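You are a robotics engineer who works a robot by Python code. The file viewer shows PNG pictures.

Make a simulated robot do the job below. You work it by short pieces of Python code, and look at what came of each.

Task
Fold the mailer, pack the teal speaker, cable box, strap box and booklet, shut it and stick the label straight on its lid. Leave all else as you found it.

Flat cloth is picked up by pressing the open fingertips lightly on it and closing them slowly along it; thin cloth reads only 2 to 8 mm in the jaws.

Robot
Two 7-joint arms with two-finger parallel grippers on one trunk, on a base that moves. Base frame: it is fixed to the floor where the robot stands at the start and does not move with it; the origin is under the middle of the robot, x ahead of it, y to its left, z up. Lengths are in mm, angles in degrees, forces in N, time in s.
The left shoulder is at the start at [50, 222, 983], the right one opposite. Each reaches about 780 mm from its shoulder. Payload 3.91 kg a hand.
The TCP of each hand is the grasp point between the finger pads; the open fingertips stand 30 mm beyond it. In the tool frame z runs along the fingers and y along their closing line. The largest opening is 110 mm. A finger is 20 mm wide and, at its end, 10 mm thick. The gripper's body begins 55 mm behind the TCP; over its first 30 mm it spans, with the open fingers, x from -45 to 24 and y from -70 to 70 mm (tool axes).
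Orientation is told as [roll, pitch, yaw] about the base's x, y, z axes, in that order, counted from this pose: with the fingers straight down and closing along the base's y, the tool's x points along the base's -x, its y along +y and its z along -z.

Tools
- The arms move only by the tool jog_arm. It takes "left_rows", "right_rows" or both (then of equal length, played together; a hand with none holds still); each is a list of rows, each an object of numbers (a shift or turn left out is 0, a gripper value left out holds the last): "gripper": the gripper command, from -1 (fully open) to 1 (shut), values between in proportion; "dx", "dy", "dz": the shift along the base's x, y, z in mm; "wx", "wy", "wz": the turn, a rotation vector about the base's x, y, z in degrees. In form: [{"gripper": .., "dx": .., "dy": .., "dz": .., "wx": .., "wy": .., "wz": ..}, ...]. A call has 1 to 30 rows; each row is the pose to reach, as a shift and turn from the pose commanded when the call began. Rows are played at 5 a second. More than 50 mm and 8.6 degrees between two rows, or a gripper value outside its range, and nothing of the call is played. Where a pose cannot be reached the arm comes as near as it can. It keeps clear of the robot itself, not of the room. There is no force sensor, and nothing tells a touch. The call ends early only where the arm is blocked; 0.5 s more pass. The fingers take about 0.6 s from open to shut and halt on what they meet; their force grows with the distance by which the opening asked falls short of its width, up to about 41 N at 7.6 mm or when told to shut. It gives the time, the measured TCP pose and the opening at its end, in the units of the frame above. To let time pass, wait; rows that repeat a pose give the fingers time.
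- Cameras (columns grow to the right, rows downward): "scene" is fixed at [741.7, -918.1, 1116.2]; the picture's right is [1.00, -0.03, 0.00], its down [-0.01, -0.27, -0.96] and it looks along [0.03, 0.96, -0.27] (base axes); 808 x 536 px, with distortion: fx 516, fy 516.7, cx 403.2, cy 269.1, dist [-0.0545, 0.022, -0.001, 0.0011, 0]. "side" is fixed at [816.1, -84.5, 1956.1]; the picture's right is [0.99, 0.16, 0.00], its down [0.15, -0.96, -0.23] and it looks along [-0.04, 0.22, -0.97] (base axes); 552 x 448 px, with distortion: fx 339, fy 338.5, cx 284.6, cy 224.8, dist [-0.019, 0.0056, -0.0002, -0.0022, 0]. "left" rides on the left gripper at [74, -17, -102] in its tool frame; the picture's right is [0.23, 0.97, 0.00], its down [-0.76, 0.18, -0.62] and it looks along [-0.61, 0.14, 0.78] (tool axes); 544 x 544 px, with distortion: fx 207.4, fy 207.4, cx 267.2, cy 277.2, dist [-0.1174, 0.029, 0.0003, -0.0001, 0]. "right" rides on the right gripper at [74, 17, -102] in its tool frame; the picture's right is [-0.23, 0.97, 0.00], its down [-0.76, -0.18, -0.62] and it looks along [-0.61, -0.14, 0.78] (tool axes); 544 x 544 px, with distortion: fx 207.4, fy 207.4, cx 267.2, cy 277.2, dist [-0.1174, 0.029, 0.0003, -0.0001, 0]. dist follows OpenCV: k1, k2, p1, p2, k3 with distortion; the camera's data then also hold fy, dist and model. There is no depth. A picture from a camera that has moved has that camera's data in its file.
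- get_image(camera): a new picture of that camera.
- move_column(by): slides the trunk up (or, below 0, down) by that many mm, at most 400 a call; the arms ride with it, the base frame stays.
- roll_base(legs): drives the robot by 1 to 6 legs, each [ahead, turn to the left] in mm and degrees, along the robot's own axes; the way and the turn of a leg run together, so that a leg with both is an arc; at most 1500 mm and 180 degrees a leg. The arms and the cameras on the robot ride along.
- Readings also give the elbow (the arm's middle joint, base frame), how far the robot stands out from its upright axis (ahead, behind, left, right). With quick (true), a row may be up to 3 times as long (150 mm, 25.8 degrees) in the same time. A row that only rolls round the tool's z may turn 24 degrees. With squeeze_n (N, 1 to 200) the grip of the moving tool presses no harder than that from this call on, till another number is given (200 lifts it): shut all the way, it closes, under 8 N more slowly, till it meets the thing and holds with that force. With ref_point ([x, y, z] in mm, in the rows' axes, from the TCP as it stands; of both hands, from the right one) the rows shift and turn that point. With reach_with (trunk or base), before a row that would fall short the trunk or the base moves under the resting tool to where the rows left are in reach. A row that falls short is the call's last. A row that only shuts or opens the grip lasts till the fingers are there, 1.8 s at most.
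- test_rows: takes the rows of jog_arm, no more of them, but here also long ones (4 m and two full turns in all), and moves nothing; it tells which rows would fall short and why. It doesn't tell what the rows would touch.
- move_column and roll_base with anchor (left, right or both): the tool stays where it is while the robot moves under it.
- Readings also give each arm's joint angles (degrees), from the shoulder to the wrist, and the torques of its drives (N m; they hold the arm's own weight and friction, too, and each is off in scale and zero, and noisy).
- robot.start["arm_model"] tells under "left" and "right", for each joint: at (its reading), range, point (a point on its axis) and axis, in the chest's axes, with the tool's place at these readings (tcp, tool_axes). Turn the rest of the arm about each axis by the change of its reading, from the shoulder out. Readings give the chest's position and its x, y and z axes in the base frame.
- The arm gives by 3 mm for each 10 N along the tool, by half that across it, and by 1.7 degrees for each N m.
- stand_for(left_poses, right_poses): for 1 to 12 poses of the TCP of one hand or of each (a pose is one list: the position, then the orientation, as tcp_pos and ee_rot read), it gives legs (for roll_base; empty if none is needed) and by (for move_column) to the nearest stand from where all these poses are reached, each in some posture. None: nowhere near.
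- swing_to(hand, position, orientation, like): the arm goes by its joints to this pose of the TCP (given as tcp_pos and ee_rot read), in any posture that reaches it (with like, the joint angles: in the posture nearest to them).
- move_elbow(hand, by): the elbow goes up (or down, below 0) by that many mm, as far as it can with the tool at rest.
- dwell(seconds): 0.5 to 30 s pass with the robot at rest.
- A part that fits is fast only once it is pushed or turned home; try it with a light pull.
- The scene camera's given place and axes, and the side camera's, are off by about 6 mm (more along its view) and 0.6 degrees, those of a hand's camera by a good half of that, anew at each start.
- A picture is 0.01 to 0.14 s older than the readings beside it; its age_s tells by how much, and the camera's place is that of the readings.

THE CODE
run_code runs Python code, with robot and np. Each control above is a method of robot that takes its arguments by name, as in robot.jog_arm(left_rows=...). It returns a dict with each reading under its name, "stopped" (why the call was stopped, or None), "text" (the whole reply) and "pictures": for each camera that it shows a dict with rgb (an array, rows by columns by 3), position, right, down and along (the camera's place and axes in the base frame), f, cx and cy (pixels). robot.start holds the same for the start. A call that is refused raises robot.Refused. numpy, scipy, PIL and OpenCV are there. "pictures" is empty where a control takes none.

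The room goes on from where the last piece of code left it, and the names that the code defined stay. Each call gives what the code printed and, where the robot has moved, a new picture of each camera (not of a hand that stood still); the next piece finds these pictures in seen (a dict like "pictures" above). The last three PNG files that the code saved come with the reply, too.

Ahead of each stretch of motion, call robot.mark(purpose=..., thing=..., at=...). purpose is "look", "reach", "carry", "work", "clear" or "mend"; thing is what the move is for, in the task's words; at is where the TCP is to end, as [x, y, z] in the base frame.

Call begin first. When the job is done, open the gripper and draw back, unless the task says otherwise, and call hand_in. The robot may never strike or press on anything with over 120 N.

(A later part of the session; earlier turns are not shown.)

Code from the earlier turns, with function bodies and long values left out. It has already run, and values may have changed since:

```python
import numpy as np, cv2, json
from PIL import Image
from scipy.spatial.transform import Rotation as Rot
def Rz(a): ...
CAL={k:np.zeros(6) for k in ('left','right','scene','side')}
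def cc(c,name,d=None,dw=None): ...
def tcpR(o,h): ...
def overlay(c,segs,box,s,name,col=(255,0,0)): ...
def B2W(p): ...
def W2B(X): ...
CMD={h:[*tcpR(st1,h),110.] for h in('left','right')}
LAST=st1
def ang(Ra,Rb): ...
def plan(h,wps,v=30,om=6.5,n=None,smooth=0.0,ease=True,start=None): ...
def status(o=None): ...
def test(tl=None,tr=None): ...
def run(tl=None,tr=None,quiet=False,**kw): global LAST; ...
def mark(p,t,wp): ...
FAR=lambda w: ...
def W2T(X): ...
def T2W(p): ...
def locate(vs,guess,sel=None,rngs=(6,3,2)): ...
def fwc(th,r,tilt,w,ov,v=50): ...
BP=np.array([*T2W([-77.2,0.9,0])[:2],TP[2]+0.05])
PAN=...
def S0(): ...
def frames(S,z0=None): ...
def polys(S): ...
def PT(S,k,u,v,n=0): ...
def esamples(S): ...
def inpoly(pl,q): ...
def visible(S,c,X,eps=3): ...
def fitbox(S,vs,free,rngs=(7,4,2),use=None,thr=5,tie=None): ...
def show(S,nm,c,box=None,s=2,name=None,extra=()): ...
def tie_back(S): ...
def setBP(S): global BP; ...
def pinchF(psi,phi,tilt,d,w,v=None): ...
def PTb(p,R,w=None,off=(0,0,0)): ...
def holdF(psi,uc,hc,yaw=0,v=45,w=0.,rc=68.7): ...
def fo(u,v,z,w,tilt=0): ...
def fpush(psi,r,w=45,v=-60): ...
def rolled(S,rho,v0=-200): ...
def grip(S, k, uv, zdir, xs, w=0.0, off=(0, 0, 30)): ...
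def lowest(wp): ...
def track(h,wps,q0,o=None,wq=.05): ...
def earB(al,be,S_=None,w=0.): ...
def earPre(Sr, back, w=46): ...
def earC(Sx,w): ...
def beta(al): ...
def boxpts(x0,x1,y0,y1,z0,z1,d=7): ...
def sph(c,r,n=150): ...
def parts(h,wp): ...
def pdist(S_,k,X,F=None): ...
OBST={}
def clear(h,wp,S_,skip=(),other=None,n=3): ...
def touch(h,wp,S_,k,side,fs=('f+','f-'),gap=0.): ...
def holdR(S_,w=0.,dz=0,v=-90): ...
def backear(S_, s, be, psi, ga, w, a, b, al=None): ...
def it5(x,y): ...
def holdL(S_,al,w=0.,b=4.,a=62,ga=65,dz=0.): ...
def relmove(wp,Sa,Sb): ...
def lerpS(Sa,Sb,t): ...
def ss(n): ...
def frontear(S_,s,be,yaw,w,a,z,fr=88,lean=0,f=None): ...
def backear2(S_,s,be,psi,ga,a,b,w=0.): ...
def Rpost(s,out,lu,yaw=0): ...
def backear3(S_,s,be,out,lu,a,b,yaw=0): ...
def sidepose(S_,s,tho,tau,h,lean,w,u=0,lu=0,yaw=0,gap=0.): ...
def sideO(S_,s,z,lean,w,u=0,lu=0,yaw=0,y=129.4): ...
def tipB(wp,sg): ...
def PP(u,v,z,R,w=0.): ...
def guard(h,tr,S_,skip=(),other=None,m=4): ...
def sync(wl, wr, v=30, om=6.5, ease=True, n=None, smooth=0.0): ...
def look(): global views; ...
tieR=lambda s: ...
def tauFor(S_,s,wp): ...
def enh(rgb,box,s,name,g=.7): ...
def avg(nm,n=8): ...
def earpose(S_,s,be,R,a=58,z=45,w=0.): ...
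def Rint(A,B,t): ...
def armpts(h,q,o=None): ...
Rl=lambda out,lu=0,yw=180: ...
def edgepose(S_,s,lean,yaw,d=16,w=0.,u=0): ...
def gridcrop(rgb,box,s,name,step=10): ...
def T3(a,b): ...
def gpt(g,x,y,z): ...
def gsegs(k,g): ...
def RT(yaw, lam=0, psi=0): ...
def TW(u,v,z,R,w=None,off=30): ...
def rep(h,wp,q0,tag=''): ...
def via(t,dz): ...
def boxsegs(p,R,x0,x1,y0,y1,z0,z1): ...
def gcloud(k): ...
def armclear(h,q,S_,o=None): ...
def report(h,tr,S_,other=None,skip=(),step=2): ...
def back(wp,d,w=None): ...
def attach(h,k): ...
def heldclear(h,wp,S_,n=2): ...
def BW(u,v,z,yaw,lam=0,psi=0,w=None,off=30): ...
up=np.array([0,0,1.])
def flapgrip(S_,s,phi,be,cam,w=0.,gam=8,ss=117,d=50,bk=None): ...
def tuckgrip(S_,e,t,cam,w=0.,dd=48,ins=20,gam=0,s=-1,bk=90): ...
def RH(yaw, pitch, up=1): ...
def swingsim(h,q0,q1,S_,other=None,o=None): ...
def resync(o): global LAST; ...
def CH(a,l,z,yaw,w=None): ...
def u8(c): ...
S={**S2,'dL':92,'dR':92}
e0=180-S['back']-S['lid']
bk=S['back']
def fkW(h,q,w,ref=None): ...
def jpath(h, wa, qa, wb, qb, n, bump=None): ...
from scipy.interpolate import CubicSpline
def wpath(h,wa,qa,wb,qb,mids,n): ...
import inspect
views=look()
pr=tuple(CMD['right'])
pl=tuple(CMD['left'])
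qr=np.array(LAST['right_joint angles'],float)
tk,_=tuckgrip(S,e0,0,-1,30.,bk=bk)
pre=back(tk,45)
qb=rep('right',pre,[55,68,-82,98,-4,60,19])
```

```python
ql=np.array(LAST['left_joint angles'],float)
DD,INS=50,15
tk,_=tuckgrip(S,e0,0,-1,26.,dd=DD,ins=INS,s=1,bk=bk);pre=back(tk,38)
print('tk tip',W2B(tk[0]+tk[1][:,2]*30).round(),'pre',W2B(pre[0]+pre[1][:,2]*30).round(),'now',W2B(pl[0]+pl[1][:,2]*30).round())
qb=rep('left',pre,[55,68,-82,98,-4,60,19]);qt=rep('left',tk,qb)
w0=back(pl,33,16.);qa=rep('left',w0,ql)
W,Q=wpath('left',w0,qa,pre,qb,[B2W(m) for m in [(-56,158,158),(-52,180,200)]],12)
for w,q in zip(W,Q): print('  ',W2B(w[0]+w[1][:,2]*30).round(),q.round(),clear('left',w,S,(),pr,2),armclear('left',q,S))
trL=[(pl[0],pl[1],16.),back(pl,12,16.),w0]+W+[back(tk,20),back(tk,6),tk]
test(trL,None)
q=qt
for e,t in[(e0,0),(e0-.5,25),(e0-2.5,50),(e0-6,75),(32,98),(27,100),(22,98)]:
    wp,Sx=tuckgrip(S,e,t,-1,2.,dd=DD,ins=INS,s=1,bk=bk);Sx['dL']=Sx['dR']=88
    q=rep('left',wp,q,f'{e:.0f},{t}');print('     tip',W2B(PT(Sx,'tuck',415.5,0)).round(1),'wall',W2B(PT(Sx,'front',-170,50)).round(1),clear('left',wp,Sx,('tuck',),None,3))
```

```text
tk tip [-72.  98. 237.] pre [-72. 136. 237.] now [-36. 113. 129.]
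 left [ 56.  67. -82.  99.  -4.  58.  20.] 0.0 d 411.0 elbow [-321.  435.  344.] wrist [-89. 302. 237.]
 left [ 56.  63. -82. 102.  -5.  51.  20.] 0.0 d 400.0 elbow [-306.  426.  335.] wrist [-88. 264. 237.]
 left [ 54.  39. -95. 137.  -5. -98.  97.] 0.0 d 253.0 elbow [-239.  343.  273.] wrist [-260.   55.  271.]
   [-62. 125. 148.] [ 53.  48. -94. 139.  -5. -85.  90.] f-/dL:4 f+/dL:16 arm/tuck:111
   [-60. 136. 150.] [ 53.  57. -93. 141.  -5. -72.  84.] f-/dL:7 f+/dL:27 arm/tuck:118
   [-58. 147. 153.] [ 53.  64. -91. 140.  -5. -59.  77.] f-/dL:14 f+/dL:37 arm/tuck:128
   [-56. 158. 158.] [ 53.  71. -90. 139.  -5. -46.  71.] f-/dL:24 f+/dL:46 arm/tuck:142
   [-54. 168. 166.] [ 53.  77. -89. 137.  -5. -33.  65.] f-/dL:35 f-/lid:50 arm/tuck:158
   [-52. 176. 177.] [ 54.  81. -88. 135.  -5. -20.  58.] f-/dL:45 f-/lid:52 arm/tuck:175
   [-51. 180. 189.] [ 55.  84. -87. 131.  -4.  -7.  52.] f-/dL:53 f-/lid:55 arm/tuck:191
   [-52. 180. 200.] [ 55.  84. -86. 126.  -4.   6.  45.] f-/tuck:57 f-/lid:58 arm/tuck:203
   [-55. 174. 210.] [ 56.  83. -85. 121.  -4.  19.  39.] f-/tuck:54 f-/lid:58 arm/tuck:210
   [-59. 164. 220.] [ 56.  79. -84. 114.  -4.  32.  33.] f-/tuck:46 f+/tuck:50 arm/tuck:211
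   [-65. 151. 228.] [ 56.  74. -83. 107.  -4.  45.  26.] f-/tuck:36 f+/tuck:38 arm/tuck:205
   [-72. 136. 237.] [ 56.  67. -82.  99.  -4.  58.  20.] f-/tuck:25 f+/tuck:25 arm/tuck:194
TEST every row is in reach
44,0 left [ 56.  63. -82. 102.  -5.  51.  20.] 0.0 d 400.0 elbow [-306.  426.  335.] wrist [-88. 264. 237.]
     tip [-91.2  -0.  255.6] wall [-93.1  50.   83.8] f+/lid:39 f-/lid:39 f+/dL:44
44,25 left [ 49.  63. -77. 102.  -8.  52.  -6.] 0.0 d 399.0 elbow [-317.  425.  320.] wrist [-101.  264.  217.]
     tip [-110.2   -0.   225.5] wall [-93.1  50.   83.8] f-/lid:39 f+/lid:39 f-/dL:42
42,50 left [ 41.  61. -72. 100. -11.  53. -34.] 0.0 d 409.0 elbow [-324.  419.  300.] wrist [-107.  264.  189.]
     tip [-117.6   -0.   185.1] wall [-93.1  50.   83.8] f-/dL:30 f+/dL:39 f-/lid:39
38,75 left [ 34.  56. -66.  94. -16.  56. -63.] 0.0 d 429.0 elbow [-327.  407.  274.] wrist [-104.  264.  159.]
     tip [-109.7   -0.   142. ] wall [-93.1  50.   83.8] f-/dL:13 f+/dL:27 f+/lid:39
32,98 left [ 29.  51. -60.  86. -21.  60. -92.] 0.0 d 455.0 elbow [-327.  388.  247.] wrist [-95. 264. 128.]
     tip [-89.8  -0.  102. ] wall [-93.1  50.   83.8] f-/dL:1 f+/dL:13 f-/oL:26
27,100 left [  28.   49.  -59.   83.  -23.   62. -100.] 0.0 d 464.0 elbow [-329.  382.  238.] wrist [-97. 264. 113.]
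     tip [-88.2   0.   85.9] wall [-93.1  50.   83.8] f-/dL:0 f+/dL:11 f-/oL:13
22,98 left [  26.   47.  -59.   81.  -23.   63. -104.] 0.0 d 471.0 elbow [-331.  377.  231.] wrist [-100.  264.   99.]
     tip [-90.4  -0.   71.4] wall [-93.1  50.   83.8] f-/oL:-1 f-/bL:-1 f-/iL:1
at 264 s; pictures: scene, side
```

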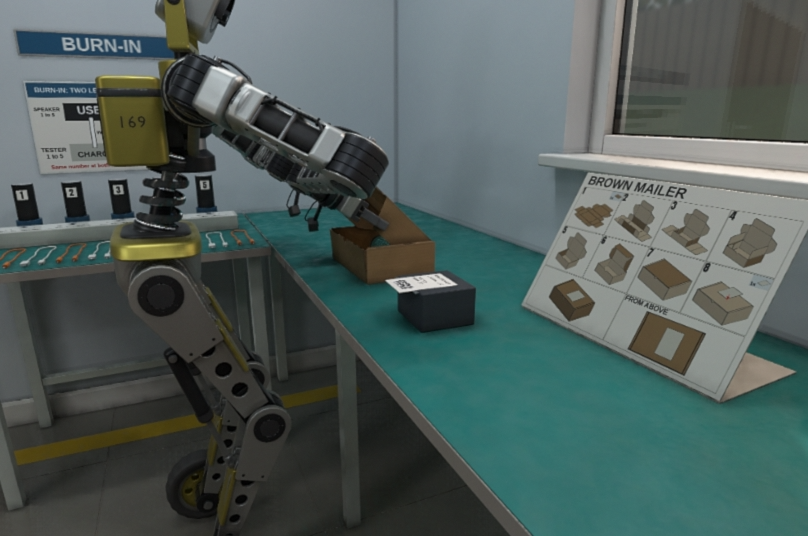

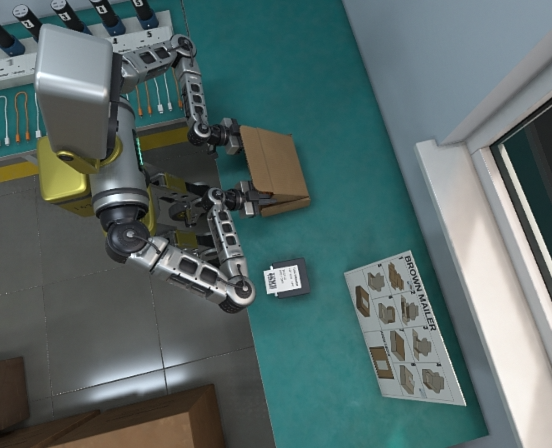

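```python
print('speaker5 dock',T3((207,209),(148,21)))
tk,_=tuckgrip(S,e0,0,-1,30.,dd=DD,ins=INS,s=1,bk=bk);pre=back(tk,38)
w0=back(pl,37,16.);qa=rep('left',w0,ql)
W,Q=wpath('left',w0,qa,pre,qb,[B2W(m) for m in [(-57,160,160),(-52,180,201)]],12)
trL=[(pl[0],pl[1],16.),back(pl,14,16.),back(pl,30,16.),w0]+W+[back(tk,20),back(tk,6),tk]
for w in trL[:8]: print(clear('left',w,S,(),pr,2))
o=test(trL,None)
if 'every row' in o['text']:
    mark('reach','mailer tuck flap',tk);run(trL,None)
```

```text
speaker5 dock (array([-372.3,  721.3,   50.7]), array([2.1, 2.1]))
 left [ 54.  39. -95. 138.  -5. -99.  97.] 0.0 d 249.0 elbow [-239.  343.  273.] wrist [-264.   55.  273.]
f+/dL:5 f-/dL:8
f+/dL:5 f-/dL:8
f+/dL:6 f-/dL:9
f+/dL:11 f-/dL:13
f-/dL:8 f+/dL:18
f-/dL:10 f+/dL:29
f-/dL:16 f+/dL:39
f-/dL:26 f-/lid:48
TEST every row is in reach
Traceback (most recent call last):
  File "code140", line 10, in <module>
    mark('reach','mailer tuck flap',tk);run(trL,None)
                                        ~~~^^^^^^^^^^
  File "code12", line 71, in run
    o=robot.jog_arm(**k);LAST=o
Refused: row 9 steps farther than a row can; nothing moved
at 264 s; pictures: scene, side
```

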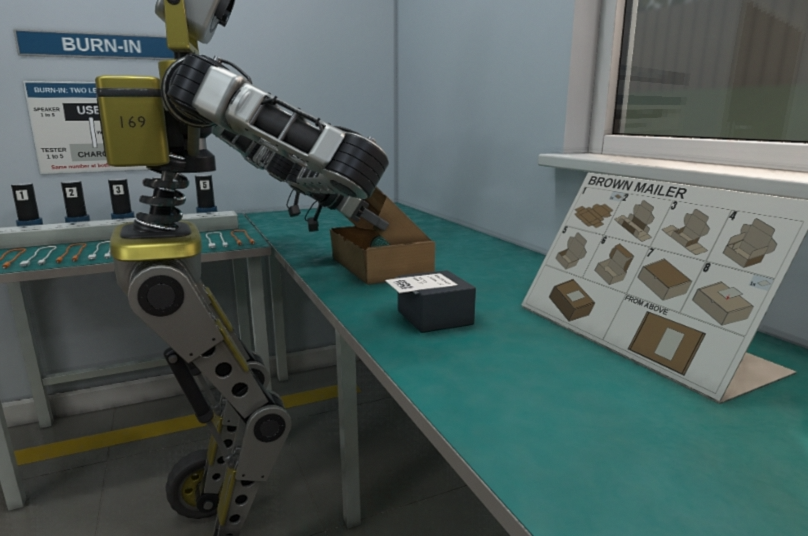

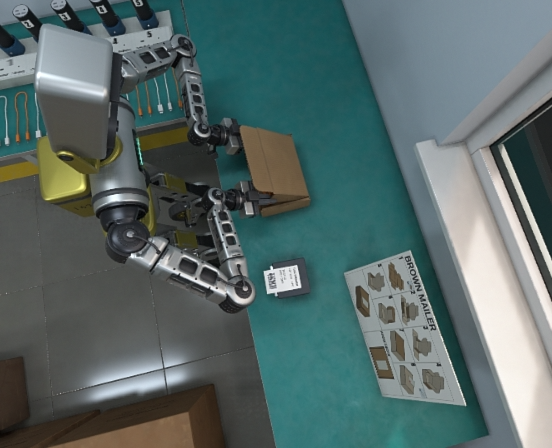

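```python
W,Q=wpath('left',w0,qa,pre,qb,[B2W(m) for m in [(-57,160,160),(-52,180,201)]],18)
trL=[(pl[0],pl[1],16.),back(pl,14,16.),back(pl,30,16.),w0]+W+[back(tk,22),back(tk,8),tk]
print([round(ang(a[1],b[1]),1) for a,b in zip(trL[:-1],trL[1:])])
print([clear('left',w,S,(),pr,1) for w in trL])
o=test(trL,None)
if 'every row' in o['text'] and max(ang(a[1],b[1]) for a,b in zip(trL[:-1],trL[1:]))<8.5:
    mark('reach','mailer tuck flap',tk);run(trL,None)
```

```text
[np.float64(0.0), np.float64(0.0), np.float64(0.0), np.float64(5.8), np.float64(5.5), np.float64(5.5), np.float64(5.5), np.float64(5.6), np.float64(5.7), np.float64(5.9), np.float64(6.1), np.float64(6.4), np.float64(6.6), np.float64(6.9), np.float64(7.3), np.float64(7.6), np.float64(8.0), np.float64(8.3), np.float64(8.6), np.float64(9.0), np.float64(9.2), np.float64(0.0), np.float64(0.0), np.float64(0.0)]
['f+/dL:5', 'f+/dL:5', 'f+/dL:6', 'f+/dL:11', 'f-/dL:8', 'f-/dL:8', 'f-/dL:10', 'f-/dL:14', 'f-/dL:20', 'f-/dL:26', 'f-/dL:33', 'f-/dL:40', 'f-/dL:46', 'f-/dL:51', 'f-/dL:56', 'f-/tuck:57', 'f-/tuck:55', 'f-/tuck:51', 'f-/tuck:46', 'f-/tuck:39', 'f-/tuck:33', 'f-/tuck:26', 'f-/tuck:15', 'f-/tuck:13', 'f-/tuck:13']
TEST every row is in reach
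at 264 s; pictures: scene, side
```

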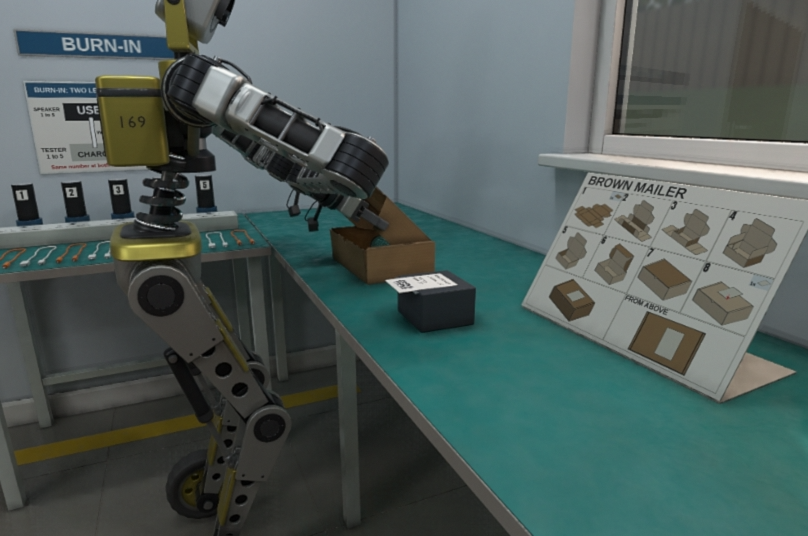

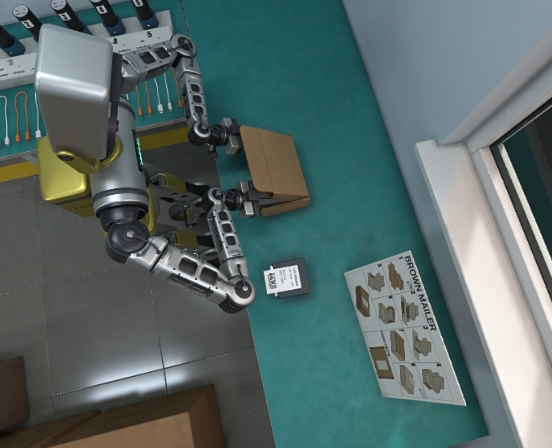

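```python
Wp=plan('left',W,start=w0,v=30,om=7.5,ease=False)
trL=[(pl[0],pl[1],16.),back(pl,14,16.),back(pl,30,16.),w0]+Wp+[back(tk,22),back(tk,8),tk]
print(len(trL),max(ang(a[1],b[1]) for a,b in zip(trL[:-1],trL[1:])))
o=test(trL,None)
if 'every row' in o['text']:
    mark('reach','mailer tuck flap',tk);run(trL,None)
```

```text
24 7.264727539453229
TEST every row is in reach
L B [-70.7 127.7 236.9] err [ 0.8 -0.3  0.1] [-0.  -0.2 -0. ] w 30.5 q [ 39  60 -60 102 -18  53  32] T [10.25, 4.71, 6.35, 2.67, 1.04, 0.22, -0.11]
R B [ -61.7 -111.2  147.4] err [0.6 1.9 1.3] [ 0.2  0.1 -0.1] w 1.9 q [  60   40 -100  131   -2  -92  102] T [5.82, 0.41, 3.19, 4.28, -0.54, 0.4, -0.09]
["left joints allow a turn about the tool's z of: [240.0, -180.0]"]
at 270 s; pictures: scene, left, side
```

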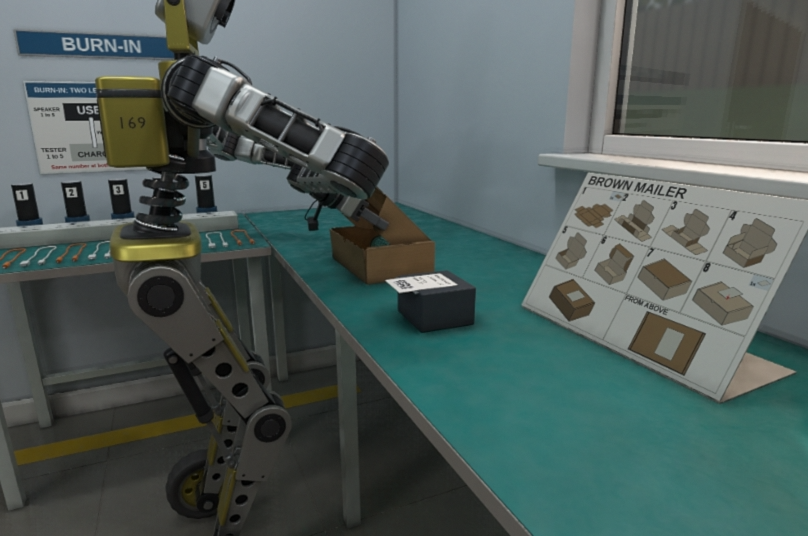

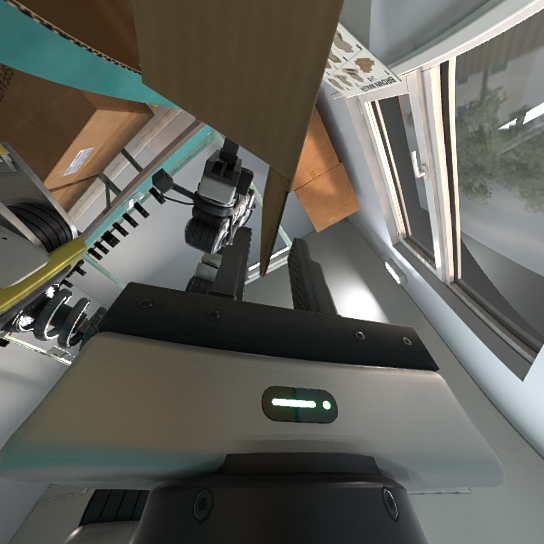

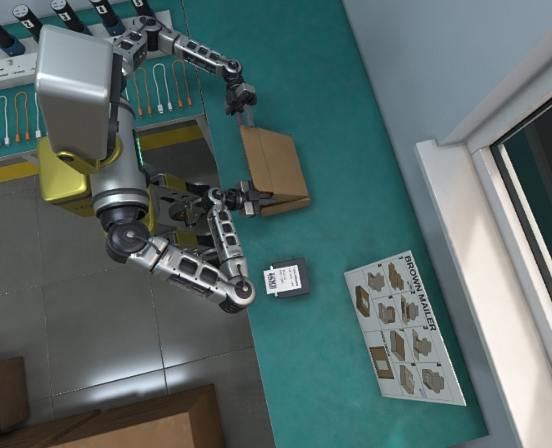

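```python
views=look()
S1=fitbox(S,[('scene',views['scene']),('side',views['side'])],['u','v','yaw','front','back','lid','tuck'],(4,2))
S2=fitbox(S1,[('left',views['left'])],['lid','tuck'],(7,4,2))
def segsS(Sx,ks): return [[PT(Sx,k,*p) for p in list(PAN[k][3])+[PAN[k][3][0]]] for k in ks]
def fingsegs(h):
    p,R=tcpR(LAST,h);w=LAST[h+'_gripper_width'];out=[]
    for sg in(1,-1): out.append([p+R@[x,sg*w/2,z] for x,z in[(10,-10),(10,30),(-10,30),(-10,-10)]])
    return out
overlay(cc(views['left'],'left'),segsS(S1,['lid','tuck','dL'])+fingsegs('left'),(100,0,400,330),3,'a.png')
overlay(cc(views['scene'],'scene'),segsS(S1,['lid','tuck','dR','oR','front']),(300,160,470,300),6,'b.png')
overlay(cc(views['side'],'side'),segsS(S1,['lid','tuck','dR','oR','front']),(200,80,340,230),6,'c.png')
```

```text
n [127, 193] med 0.27 {'u': -12.7, 'v': -52.7, 'yaw': 0.5, 'front': 86.3, 'back': 91.9, 'lid': 43.5, 'tuck': 0.4}
n [36] med 0.24 {'lid': 42.9, 'tuck': 2.3}
at 270 s; pictures: a.png, b.png, c.png
```

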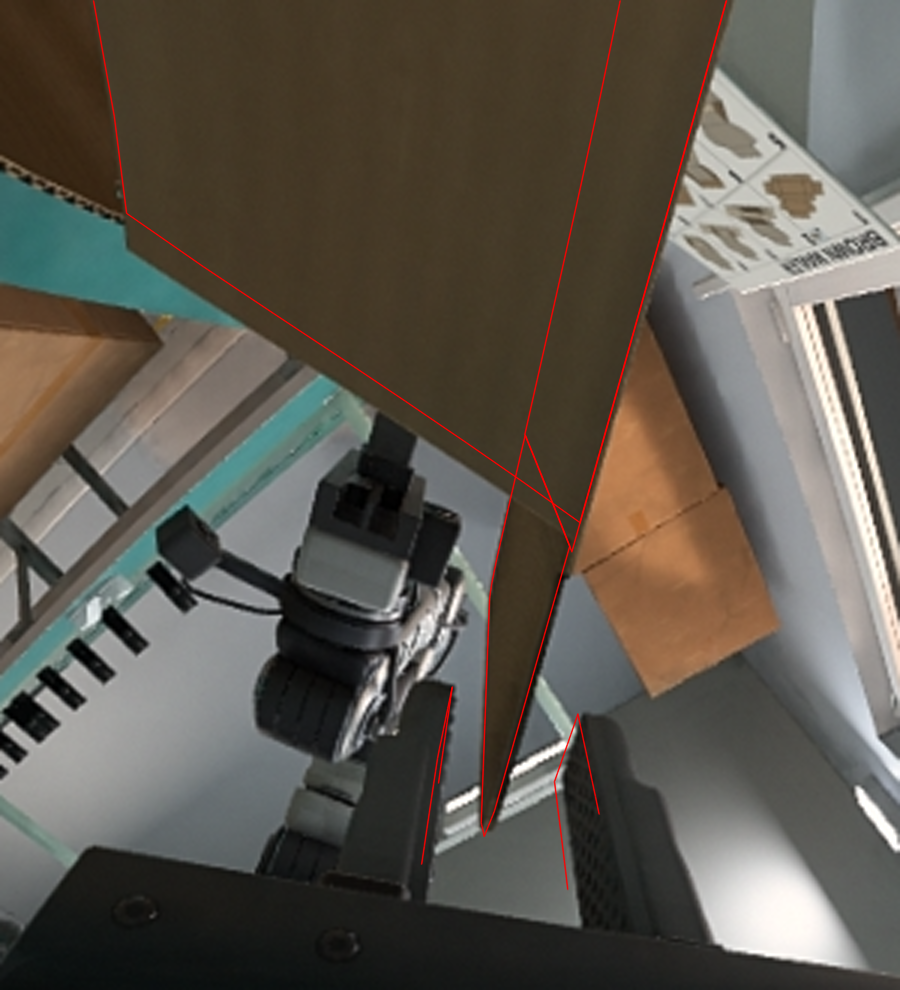

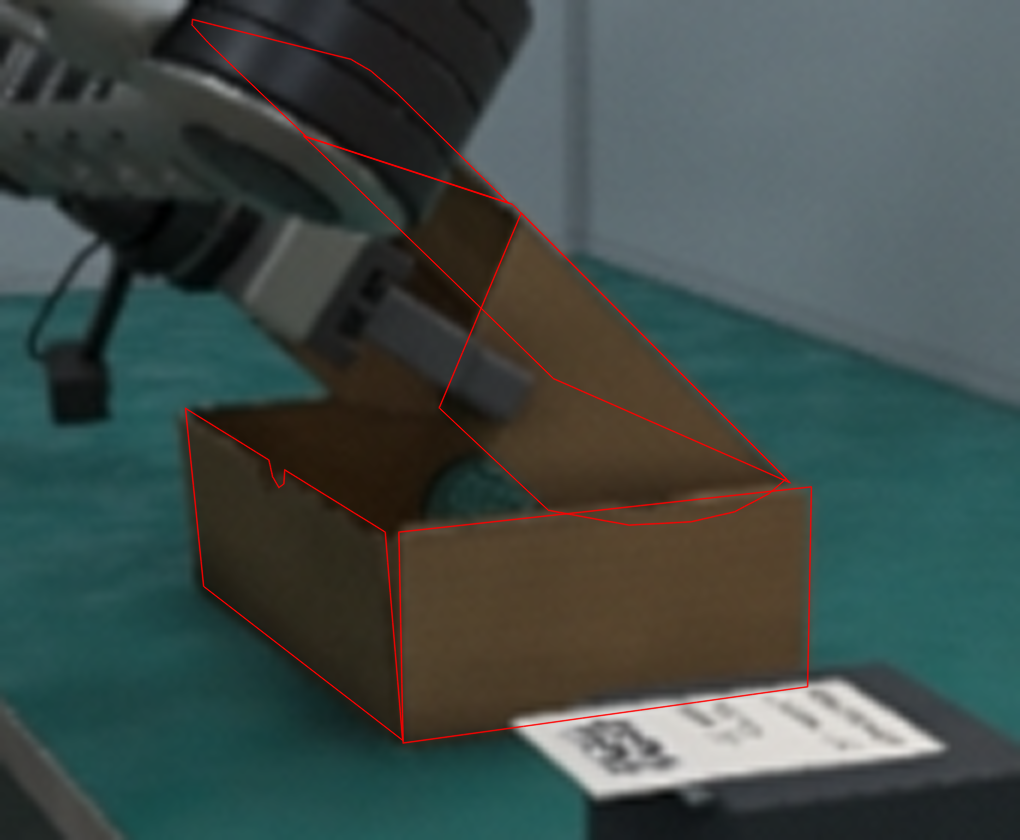

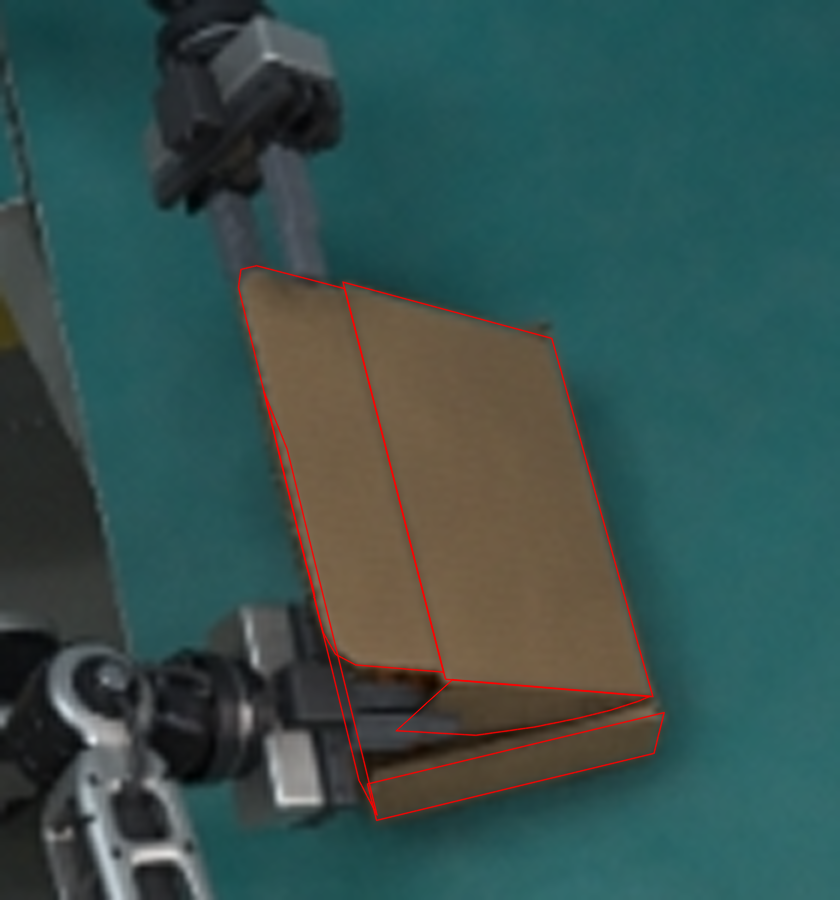

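```python
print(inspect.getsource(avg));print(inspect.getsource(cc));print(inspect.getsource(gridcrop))
aS=avg('side',8);aL=avg('left',4);aR=avg('right',4);aC=avg('scene',6)
print(type(aS))
```

```text
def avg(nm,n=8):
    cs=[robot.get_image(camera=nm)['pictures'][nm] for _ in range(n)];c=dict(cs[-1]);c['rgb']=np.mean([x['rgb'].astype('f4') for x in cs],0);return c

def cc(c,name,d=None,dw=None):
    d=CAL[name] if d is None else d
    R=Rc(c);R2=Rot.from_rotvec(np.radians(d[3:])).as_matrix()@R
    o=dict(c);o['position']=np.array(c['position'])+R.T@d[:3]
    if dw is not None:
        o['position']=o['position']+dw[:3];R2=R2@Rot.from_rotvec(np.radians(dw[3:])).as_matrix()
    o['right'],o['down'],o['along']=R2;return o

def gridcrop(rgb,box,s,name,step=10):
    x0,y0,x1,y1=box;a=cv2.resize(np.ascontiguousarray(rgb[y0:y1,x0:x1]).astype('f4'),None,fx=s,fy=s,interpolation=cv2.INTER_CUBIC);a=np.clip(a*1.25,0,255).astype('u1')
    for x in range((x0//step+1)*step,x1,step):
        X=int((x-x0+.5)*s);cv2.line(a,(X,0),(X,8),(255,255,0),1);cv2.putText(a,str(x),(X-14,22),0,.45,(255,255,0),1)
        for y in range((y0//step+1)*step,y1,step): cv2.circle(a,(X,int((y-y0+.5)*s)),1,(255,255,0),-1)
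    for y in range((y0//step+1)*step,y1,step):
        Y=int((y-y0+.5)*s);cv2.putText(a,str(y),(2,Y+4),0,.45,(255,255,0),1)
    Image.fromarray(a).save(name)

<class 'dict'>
at 270 s; pictures: none, as the robot has not moved
```

```python
def fbox(h,o=None):
    o=o or LAST;p,R=tcpR(o,h);w=o[h+'_gripper_width'];out=[]
    for sg in(1,-1):
        for y in(w/2,w/2+10): out.append([p+R@[x,sg*y,z] for x,z in[(10,4),(10,30),(-10,30),(-10,4)]])
        for x in(10,-10): out.append([p+R@[x,sg*w/2,30],p+R@[x,sg*(w/2+10),30]])
    return out
def U(c,g=1.3):
    d=dict(c);d['rgb']=np.clip(c['rgb']*g,0,255).astype('u1');return d
a=overlay(cc(U(aS),'side'),fbox('left'),(225,105,280,145),16,None);b=overlay(cc(U(aS),'side'),[],(225,105,280,145),16,None)
Image.fromarray(np.concatenate([a,b],0)).save('a.png')
gridcrop(aL['rgb']*1.6,(220,140,340,300),7,'b.png')
Image.fromarray(overlay(cc(U(aR,1.5),'right'),segsS(S1,['lid','tuck','dL','dR','front']),(0,0,544,544),2,None)).save('c.png')
```

```text
at 270 s; pictures: a.png, b.png, c.png
```

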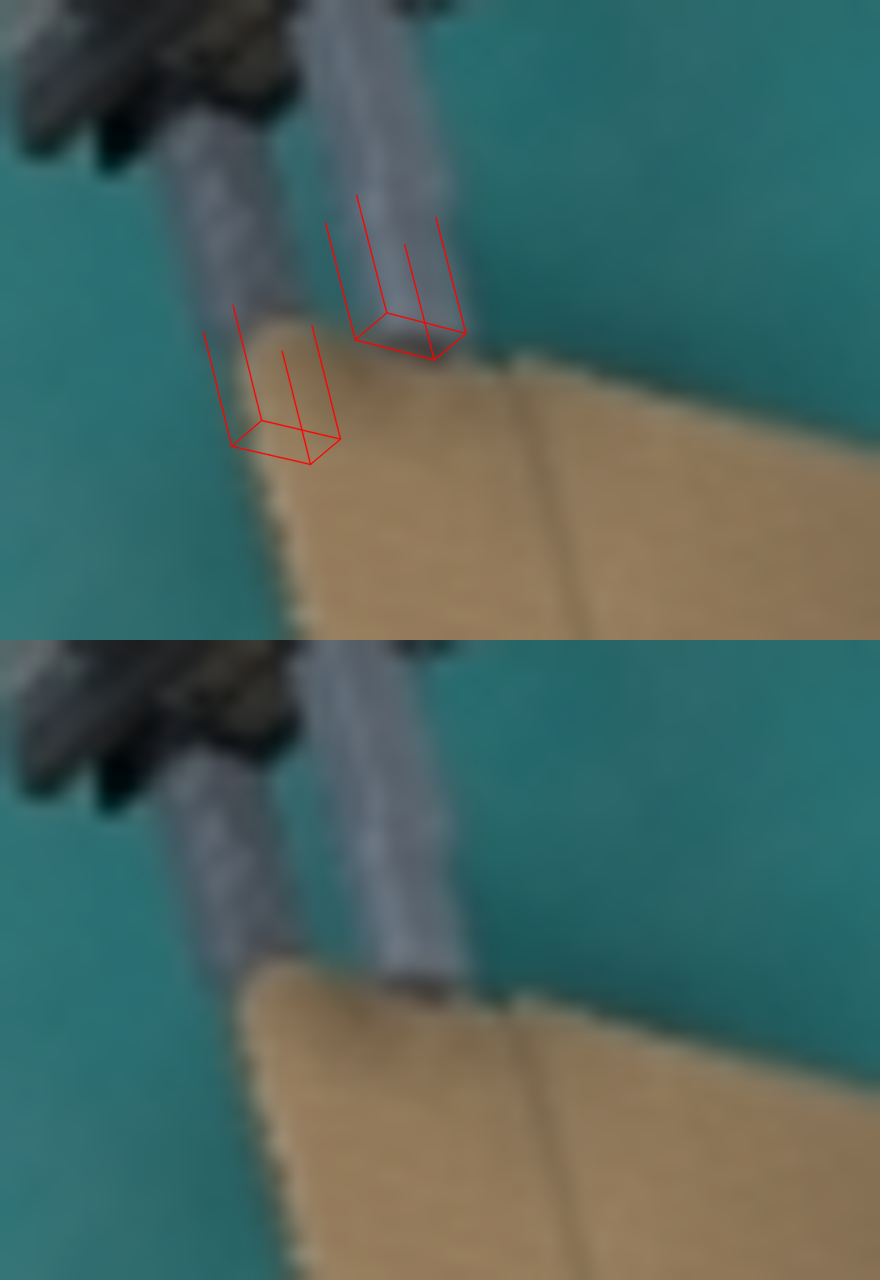

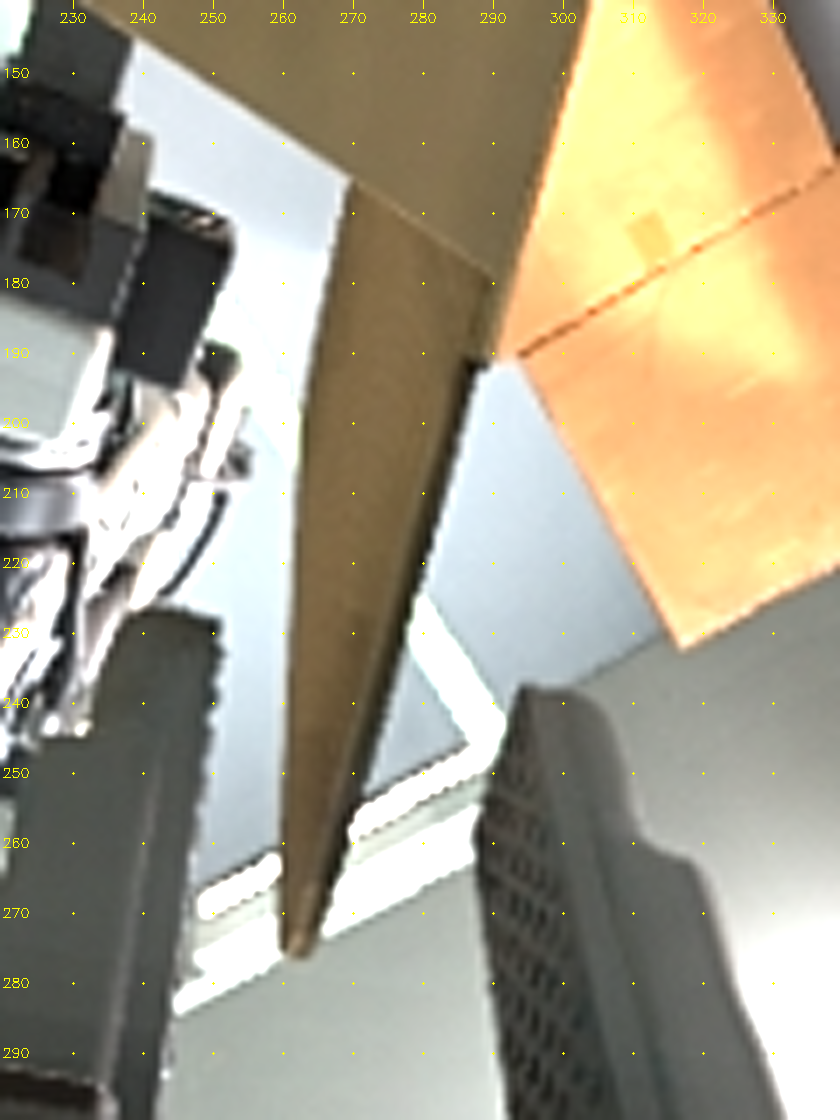

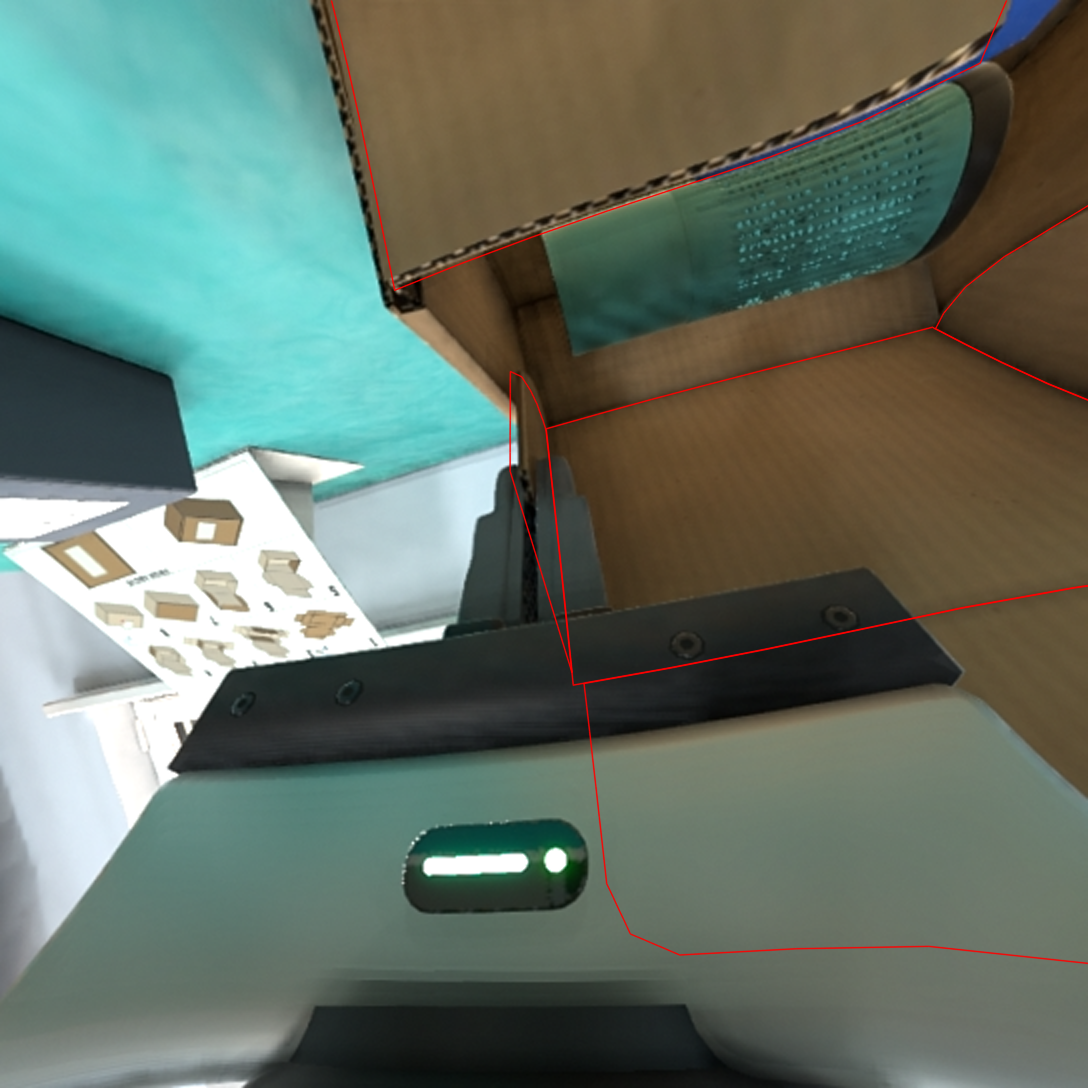

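```python
print(CAL)
pL,RL=tcpR(LAST,'left')
def rayT(c,px):
    K=np.array([[c['f'],0,c['cx']],[0,c.get('fy',c['f']),c['cy']],[0,0,1.]]);n=cv2.undistortPointsIter(np.array([[px]],float),K,np.array(c['dist'],float),None,None,(3,50,1e-9))[0,0]
    d=np.array(c['right'])*n[0]+np.array(c['down'])*n[1]+np.array(c['along']);return np.array(c['position']),d/np.linalg.norm(d)
for tag,cL in(('cal',cc(aL,'left')),('raw',aL)):
    print(tag,'cam in tool',(RL.T@(cL['position']-pL)).round(1))
    for nm,px,z in[('lid corner',(290,191.5),10),('tuck corner',(286.3,191),14),('flap corner',(289.3,178.5),10),('tip',(262,276.3),22),('f- corner',(251,228),30),('f+ corner',(294,237.7),30)]:
        o_,d=rayT(cL,px);o_=RL.T@(o_-pL);d=RL.T@d;print('  ',nm,(o_+d*(z-o_[2])/d[2]).round(1))
cS=cc(aS,'side')
for nm,px in[('lid corner',(225+515/16-.5,105+352/16-.5)),('crease pt',(225+585/16-.5,105+630/16-.5)),('tip pt',(225+290/16-.5,105+600/16-.5)),('edge pt',(225+330/16-.5,105+330/16-.5)),('edge pt',(225+480/16-.5,105+372/16-.5))]:
    o_,d=rayT(cS,px);o_=RL.T@(o_-pL);d=RL.T@d;print('side',nm,(o_+d*(1.0-o_[1])/d[1]).round(1),(o_+d*(-1.0-o_[1])/d[1]).round(1))
print('model crease',(RL.T@(PT(S1,'lid',338,117)-pL)).round(1),'tip',(RL.T@(PT(S1,'tuck',415.5,96)-pL)).round(1),RL.T@up)
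```

```text
{'left': array([-0.82699613,  2.4630515 , -2.19260409, -0.07183113, -0.29867166,
        0.08569177]), 'right': array([ 0.20569249,  0.47793785,  7.0424739 ,  0.23950661, -0.06223248,
        0.02302552]), 'scene': array([-1.79633608,  0.30905614, -1.73004092,  0.65729873,  0.23880753,
        0.14077839]), 'side': array([ 0.67467981,  2.60853446,  1.17929153, -0.03604286, -0.07532067,
        0.23922762])}
cal cam in tool [  73.6  -18.8 -103.2]
   lid corner [45.7  0.8 10. ]
   tuck corner [44.5 -0.6 14. ]
   flap corner [52.1 -1.5 10. ]
   tip [-23.3   0.7  22. ]
   f- corner [ 10.5 -14.8  30. ]
   f+ corner [10.2 16.6 30. ]
raw cam in tool [  74.3  -18.1 -100. ]
   lid corner [46.9  0.5 10. ]
   tuck corner [45.7 -0.8 14. ]
   flap corner [53.1 -1.7 10. ]
   tip [-20.5   0.1  22. ]
   f- corner [ 12.4 -14.8  30. ]
   f+ corner [12.1 15.8 30. ]
side lid corner [48.6  1.  11.1] [50.7 -1.   9.5]
side crease pt [47.8  1.  74.9] [50.  -1.  73.4]
side tip pt [-29.8   1.   82.3] [-27.9  -1.   80.9]
side edge pt [-1.6  1.  17.4] [ 0.4 -1.  15.7]
side edge pt [37.   1.  18.3] [39.1 -1.  16.7]
model crease [49.7 -0.3 10.3] tip [-27.8  -0.2  31.1] [-6.97165103e-01  7.16910608e-01 -5.55111512e-17]
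at 270 s; pictures: none, as the robot has not moved
```

```python
S={**S1,'dL':88,'dR':88};setBP(S);bk=S['back']
pl=tuple(CMD['left']);pr=tuple(CMD['right'])
pL,RL=tcpR(LAST,'left')
C0=pL+RL@[46.5,-1.2,10];H0=B2W([86.7-82.8*np.sin(np.radians(bk-90)),0,85.0]);vB=Rz(BP[2])@[0,1.,0]
c=W2B(C0);hB=W2B(H0);LL=np.hypot(c[0]-hB[0],c[2]-hB[2]);e1=np.degrees(np.arctan2(c[2]-hB[2],hB[0]-c[0]));print('crease',c.round(1),'hinge',hB.round(1),'L',LL,'e',e1)
t1=e1-np.degrees(np.arcsin(-RL[2,0]));print('t1',t1)
def RV(a): return Rot.from_rotvec(vB*np.radians(a)).as_matrix()
def rollL(e,t,w=0.,base=pl):
    A=RV(e-e1);Bm=RV(-(t-t1));C=H0+A@(C0-H0);R=A@Bm
    return (C+R@(base[0]-C0),R@base[1],w)
def Sof(e,t): return {**S,'lid':180-bk-e,'tuck':t}
KEY=[(e1,t1),(e1-.5,25),(e1-2.5,50),(e1-6.5,75),(33,94),(28.5,101),(25.5,102),(22.5,100)]
q=LAST['left_joint angles']
for e,t in KEY:
    wp=rollL(e,t);q=rep('left',wp,q,f'{e:.0f},{t:.0f}');print('    tip outer',W2B(wp[0]+wp[1]@[-28.5,1.2,30]).round(1),'finger low',W2B(wp[0]+wp[1]@[-10,-11,30]).round(1),W2B(wp[0]+wp[1]@[-10,11,30]).round(1),clear('left',wp,Sof(e,t),('tuck',),None,3))
q=LAST['right_joint angles']
RW=[back(pr,36,16.),PP(-62,-150,156,Rpost(-1,6,50),16.),PP(-55,-188,175,Rpost(-1,12,42),12.),PP(-45,-175,215,Rpost(-1,15,28),0.),PP(-42,-110,215,Rpost(-1,15,20),0.),PP(-42,-50,185,Rpost(-1,12,20),0.),PP(-42,-45,145,Rpost(-1,12,20),0.),PP(-55,-45,85,Rpost(-1,12,20),0.)]
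for wp in RW: q=rep('right',wp,q);print('    ',clear('right',wp,S,(),pl,3))
```

```text
crease [-38.7 117.3 203.6] hinge [84. -0. 85.] L 170.68218139811017 e 44.02600984685634
t1 -0.17399015314365585
44,-0 left [ 39.  60. -60. 102. -18.  53.  32.] 0.0 d 400.0 elbow [-325.  419.  297.] wrist [-88. 264. 237.]
    tip outer [-91.5  97.4 257.6] finger low [-86.8  97.5 236. ] [-71.4  97.5 251.7] f+/lid:39 f-/lid:39 f+/dL:44
44,25 left [ 32.  59. -54. 102. -22.  54.   6.] 0.0 d 398.0 elbow [-338.  416.  281.] wrist [-100.  264.  218.]
    tip outer [-110.7   97.4  228.4] finger low [-97.1  97.5 210.9] [-90.1  97.5 231.7] f-/lid:38 f+/lid:38 f-/dL:42
42,50 left [ 25.  56. -49. 100. -27.  56. -22.] 0.0 d 407.0 elbow [-348.  406.  259.] wrist [-106.  264.  191.]
    tip outer [-118.7   97.4  188.9] finger low [-98.7  97.5 179.5] [-101.8   97.5  201.3] f-/dL:31 f-/lid:37 f+/lid:37
38,75 left [ 19.  50. -43.  95. -32.  60. -51.] 0.0 d 427.0 elbow [-355.  389.  233.] wrist [-105.  264.  160.]
    tip outer [-112.4   97.4  144.6] finger low [-90.3  97.5 146. ] [-103.7   97.5  163.6] f-/dL:15 f+/dL:28 f-/lid:36
33,94 left [ 17.  45. -40.  89. -37.  65. -75.] 0.0 d 446.0 elbow [-355.  371.  213.] wrist [-98. 264. 137.]
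    tip outer [-97.4  97.4 112.8] finger low [-77.7  97.5 123. ] [-96.9  97.5 133.8] f-/dL:4 f+/dL:17 f-/lid:34
28,101 left [ 16.  42. -38.  85. -39.  67. -87.] 0.0 d 457.0 elbow [-356.  360.  203.] wrist [-96. 264. 121.]
    tip outer [-90.5  97.4  95. ] finger low [-73.3  97.5 108.9] [-94.2  97.5 115.6] f-/dL:2 f+/dL:12 f-/bL:22
26,102 left [ 16.  41. -37.  84. -40.  68. -92.] 0.0 d 463.0 elbow [-357.  356.  198.] wrist [-97. 264. 112.]
    tip outer [-89.5  97.4  85.5] finger low [-73.3  97.5 100.6] [-94.7  97.5 105.8] f-/dL:2 f+/dL:11 f-/bL:14
22,100 left [ 15.  41. -37.  83. -40.  69. -94.] 0.0 d 466.0 elbow [-359.  353.  195.] wrist [-100.  264.  104.]
    tip outer [-91.9  97.4  77. ] finger low [-75.9  97.5  92.4] [-97.4  97.5  97.2] f-/dL:3 f-/bL:6 f-/oL:6
 right [  60.   40. -100.  139.   -3. -100.  102.] 0.0 d 245.0 elbow [-216. -450.  292.] wrist [-261. -165.  273.]
     f-/dR:9 f+/dR:14 body/tuck:28
 right [ 65.  57. -99. 143.   8. -79.  94.] 0.0 d 225.0 elbow [-260. -513.  339.] wrist [-241. -228.  297.]
     f+/dR:15 body/tuck:28 f-/dR:39
 right [ 73.  72. -94. 142.  31. -60.  81.] 0.0 d 231.0 elbow [-316. -552.  383.] wrist [-210. -288.  335.]
     body/tuck:34 f+/dR:54 f+/lid:59
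 right [ 83.  67. -86. 133.  67. -65.  66.] 0.0 d 270.0 elbow [-289. -542.  403.] wrist [-155. -286.  403.]
     body/tuck:50 f+/lid:50 f+/tuck:51
 right [ 86.  51. -86. 125.  73. -72.  74.] 0.0 d 304.0 elbow [-220. -493.  403.] wrist [-126. -221.  415.]
     f+/tuck:-1 f-/tuck:-1 f-/lid:10
 right [ 84.  37. -89. 121.  65. -76.  85.] 0.0 d 325.0 elbow [-173. -435.  390.] wrist [-127. -149.  387.]
     f+/tuck:-1 body/tuck:-1 f-/tuck:-1
 right [ 79.  35. -93. 119.  59. -73.  86.] 0.0 d 333.0 elbow [-173. -429.  369.] wrist [-127. -144.  347.]
     f-/tuck:-1 body/tuck:-1 f+/tuck:-1
 right [ 72.  35. -97. 117.  49. -68.  88.] 0.0 d 339.0 elbow [-179. -426.  337.] wrist [-140. -145.  287.]
     body/tuck:-1 body/dR:5 body/lid:12
at 270 s; pictures: none, as the robot has not moved
```

```python
mark('work','mailer tuck flap',pl);run([(pl[0],pl[1],0.)],None)
uB=Rz(BP[2])@[1.,0,0]
def rollL(e,t,du=0.,w=0.,base=pl):
    A=RV(e-e1);Bm=RV(-(t-t1));C=H0+A@(C0-H0)+uB*du;R=A@Bm
    return (C+R@(base[0]-C0),R@base[1],w)
KEY=np.array([(e1,t1,0),(e1-.5,25,.5),(e1-2.5,50,1.5),(e1-6.5,75,2.5),(33,94,3.5),(29,101.5,4)])
sK=np.r_[0,np.cumsum(abs(np.diff(KEY[:,0]))+np.diff(KEY[:,1]))];spl=CubicSpline(sK,KEY)
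n=20;t_=np.arange(1,n+1)/n;a_=.1;t_=np.where(t_<a_,t_*t_/(2*a_),np.where(t_>1-a_,1-a_-(1-t_)**2/(2*a_),t_-a_/2))/(1-a_)
KK=spl(t_*sK[-1]);roll=[rollL(*k) for k in KK]
R1=[(pr[0],pr[1],16.),back(pr,14,16.),back(pr,29,16.),back(pr,36,16.)]
R2=plan('right',[PP(-60,-145,146,Rpost(-1,2,54),16.),PP(-48,-186,150,Rpost(-1,8,42),16.)],start=R1[-1],v=20,om=5,ease=False)
R3=plan('right',[PP(-44,-190,195,Rpost(-1,14,24),6.),PP(-42,-160,235,Rpost(-1,14,20),0.),PP(-42,-90,222,Rpost(-1,13,20),0.),PP(-42,-45,180,Rpost(-1,12,20),0.)],start=R2[-1],n=20,smooth=12)
trR=R1+R2+R3;k0=len(R1)+len(R2);trL=[(pl[0],pl[1],0.)]*k0+roll
SS=[Sof(e1,t1)]*k0+[Sof(k[0],k[1]) for k in KK]
print(len(trR),max(ang(a[1],b[1]) for a,b in zip(trL[:-1],trL[1:])),max(ang(a[1],b[1]) for a,b in zip(trR[:-1],trR[1:])))
report('right',trR,SS,trL,step=1)
test(trL,trR)
```

```text
L B [-71.5 127.4 236.4] err [ 0.6 -0.1 -0.4] [-0.  0. -0.] w 1.6 q [ 39  60 -60 102 -18  53  32] T [11.49, 4.73, 7.19, 3.35, 1.4, 0.32, -0.16]
R B [ -61.5 -111.7  147.5] err [0.7 2.  1.4] [ 0.2  0.2 -0.1] w 1.9 q [  60   40 -100  131   -2  -92  102] T [5.96, 0.1, 3.01, 4.32, -0.35, 0.24, -0.09]
["left joints allow a turn about the tool's z of: [240.0, -180.0]"]
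29 6.4833333333333485 4.377302851522119
0 [ -49. -167.  129.] 16 f-/dR:1 f+/dR:10 arm/tuck:76 [  60.   40. -100.  131.   -3.  -92.  102.] 0.0
1 [ -61. -167.  137.] 16 f-/dR:1 f+/dR:11 arm/tuck:88 [  60.   40. -100.  134.   -3.  -95.  102.] 0.0
2 [ -73. -167.  146.] 16 f-/dR:3 f+/dR:11 arm/tuck:101 [  60.   40. -100.  137.   -3.  -98.  102.] 0.0
3 [ -79. -167.  149.] 16 f-/dR:9 f+/dR:14 arm/tuck:110 [  60.   40. -100.  139.   -3. -100.  102.] 0.0
4 [ -75. -183.  148.] 16 f+/dR:4 f-/dR:19 arm/tuck:108 [  61.   46. -101.  140.   -2.  -93.  100.] 0.0
5 [ -71. -199.  146.] 16 f+/dR:8 body/tuck:25 arm/tuck:106 [  63.   51. -102.  140.   -0.  -87.   97.] 0.0
6 [ -67. -212.  147.] 16 f+/dR:21 body/tuck:30 arm/tuck:107 [  65.   57. -100.  141.    7.  -79.   95.] 0.0
7 [ -63. -226.  149.] 16 body/tuck:23 f+/dR:35 arm/tuck:106 [ 68.  62. -98. 140.  15. -72.  91.] 0.0
8 [ -59. -239.  150.] 16 body/tuck:21 f+/dR:48 arm/tuck:112 [ 71.  66. -97. 139.  24. -65.  86.] 0.0
9 [ -57. -193.  147.] 16 f+/dR:2 body/tuck:8 arm/tuck:84 [ 71.  55. -96. 137.  25. -72.  90.] 0.0
10 [ -57. -190.  147.] 14 body/tuck:-1 f+/dR:-0 arm/tuck:80 [ 72.  55. -96. 136.  29. -71.  89.] 0.0
11 [ -58. -186.  147.] 13 f+/dR:-1 body/tuck:-1 arm/tuck:80 [ 73.  55. -95. 135.  34. -70.  87.] 0.0
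12 [ -59. -182.  147.] 11 body/tuck:-1 f+/dR:-1 arm/tuck:80 [ 74.  54. -94. 133.  40. -69.  85.] 0.0
13 [ -60. -178.  147.] 9 body/tuck:-1 f+/dR:-1 arm/tuck:88 [ 75.  54. -93. 132.  45. -68.  83.] 0.0
14 [ -62. -174.  148.] 7 f+/dR:-1 f+/tuck:-1 arm/tuck:95 [ 76.  53. -92. 130.  51. -67.  81.] 0.0
15 [ -63. -170.  148.] 6 f-/dR:-1 f+/tuck:-1 arm/tuck:104 [ 77.  53. -92. 128.  55. -67.  79.] 0.0
16 [ -63. -166.  149.] 4 f-/dR:-1 f+/tuck:-1 arm/tuck:113 [ 77.  52. -91. 127.  57. -67.  78.] 0.0
17 [ -63. -162.  150.] 2 f-/dR:-1 f+/tuck:-1 arm/tuck:124 [ 78.  51. -91. 127.  59. -68.  78.] 0.0
18 [ -63. -158.  151.] 0 f+/tuck:-1 f-/dR:-1 arm/tuck:129 [ 78.  50. -91. 126.  61. -68.  78.] 0.0
19 [ -63. -154.  152.] 0 f+/tuck:-1 f-/dR:0 arm/lid:131 [ 78.  49. -91. 125.  61. -69.  78.] 0.0
20 [ -62. -151.  153.] 0 f-/tuck:-1 f+/tuck:-1 arm/lid:131 [ 78.  48. -91. 125.  61. -70.  79.] 0.0
21 [ -62. -147.  154.] 0 f+/tuck:-1 f-/tuck:-1 arm/lid:137 [ 79.  47. -91. 125.  61. -70.  80.] 0.0
22 [ -62. -143.  155.] 0 f+/tuck:-1 f-/tuck:-1 arm/lid:138 [ 79.  46. -91. 125.  61. -71.  80.] 0.0
23 [ -61. -140.  155.] 0 f+/lid:-1 f+/tuck:-1 arm/lid:137 [ 79.  45. -91. 124.  61. -71.  81.] 0.0
24 [ -61. -136.  156.] 0 f-/tuck:-1 f+/lid:-1 arm/lid:143 [ 79.  44. -90. 124.  61. -72.  81.] 0.0
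25 [ -60. -133.  157.] 0 f-/lid:-1 f+/tuck:-1 arm/lid:146 [ 79.  43. -90. 124.  61. -73.  82.] 0.0
26 [ -60. -129.  158.] 0 f-/lid:-1 f+/lid:-1 arm/lid:148 [ 79.  42. -90. 123.  61. -73.  82.] 0.0
27 [ -60. -127.  159.] 0 f+/lid:-1 f-/lid:-1 arm/lid:156 [ 80.  42. -90. 123.  61. -73.  83.] 0.0
28 [ -60. -126.  159.] 0 f+/lid:-1 f-/lid:-1 arm/lid:159 [ 80.  41. -90. 123.  61. -74.  83.] 0.0
TEST every row is in reach
at 270 s; pictures: scene, left, side
```

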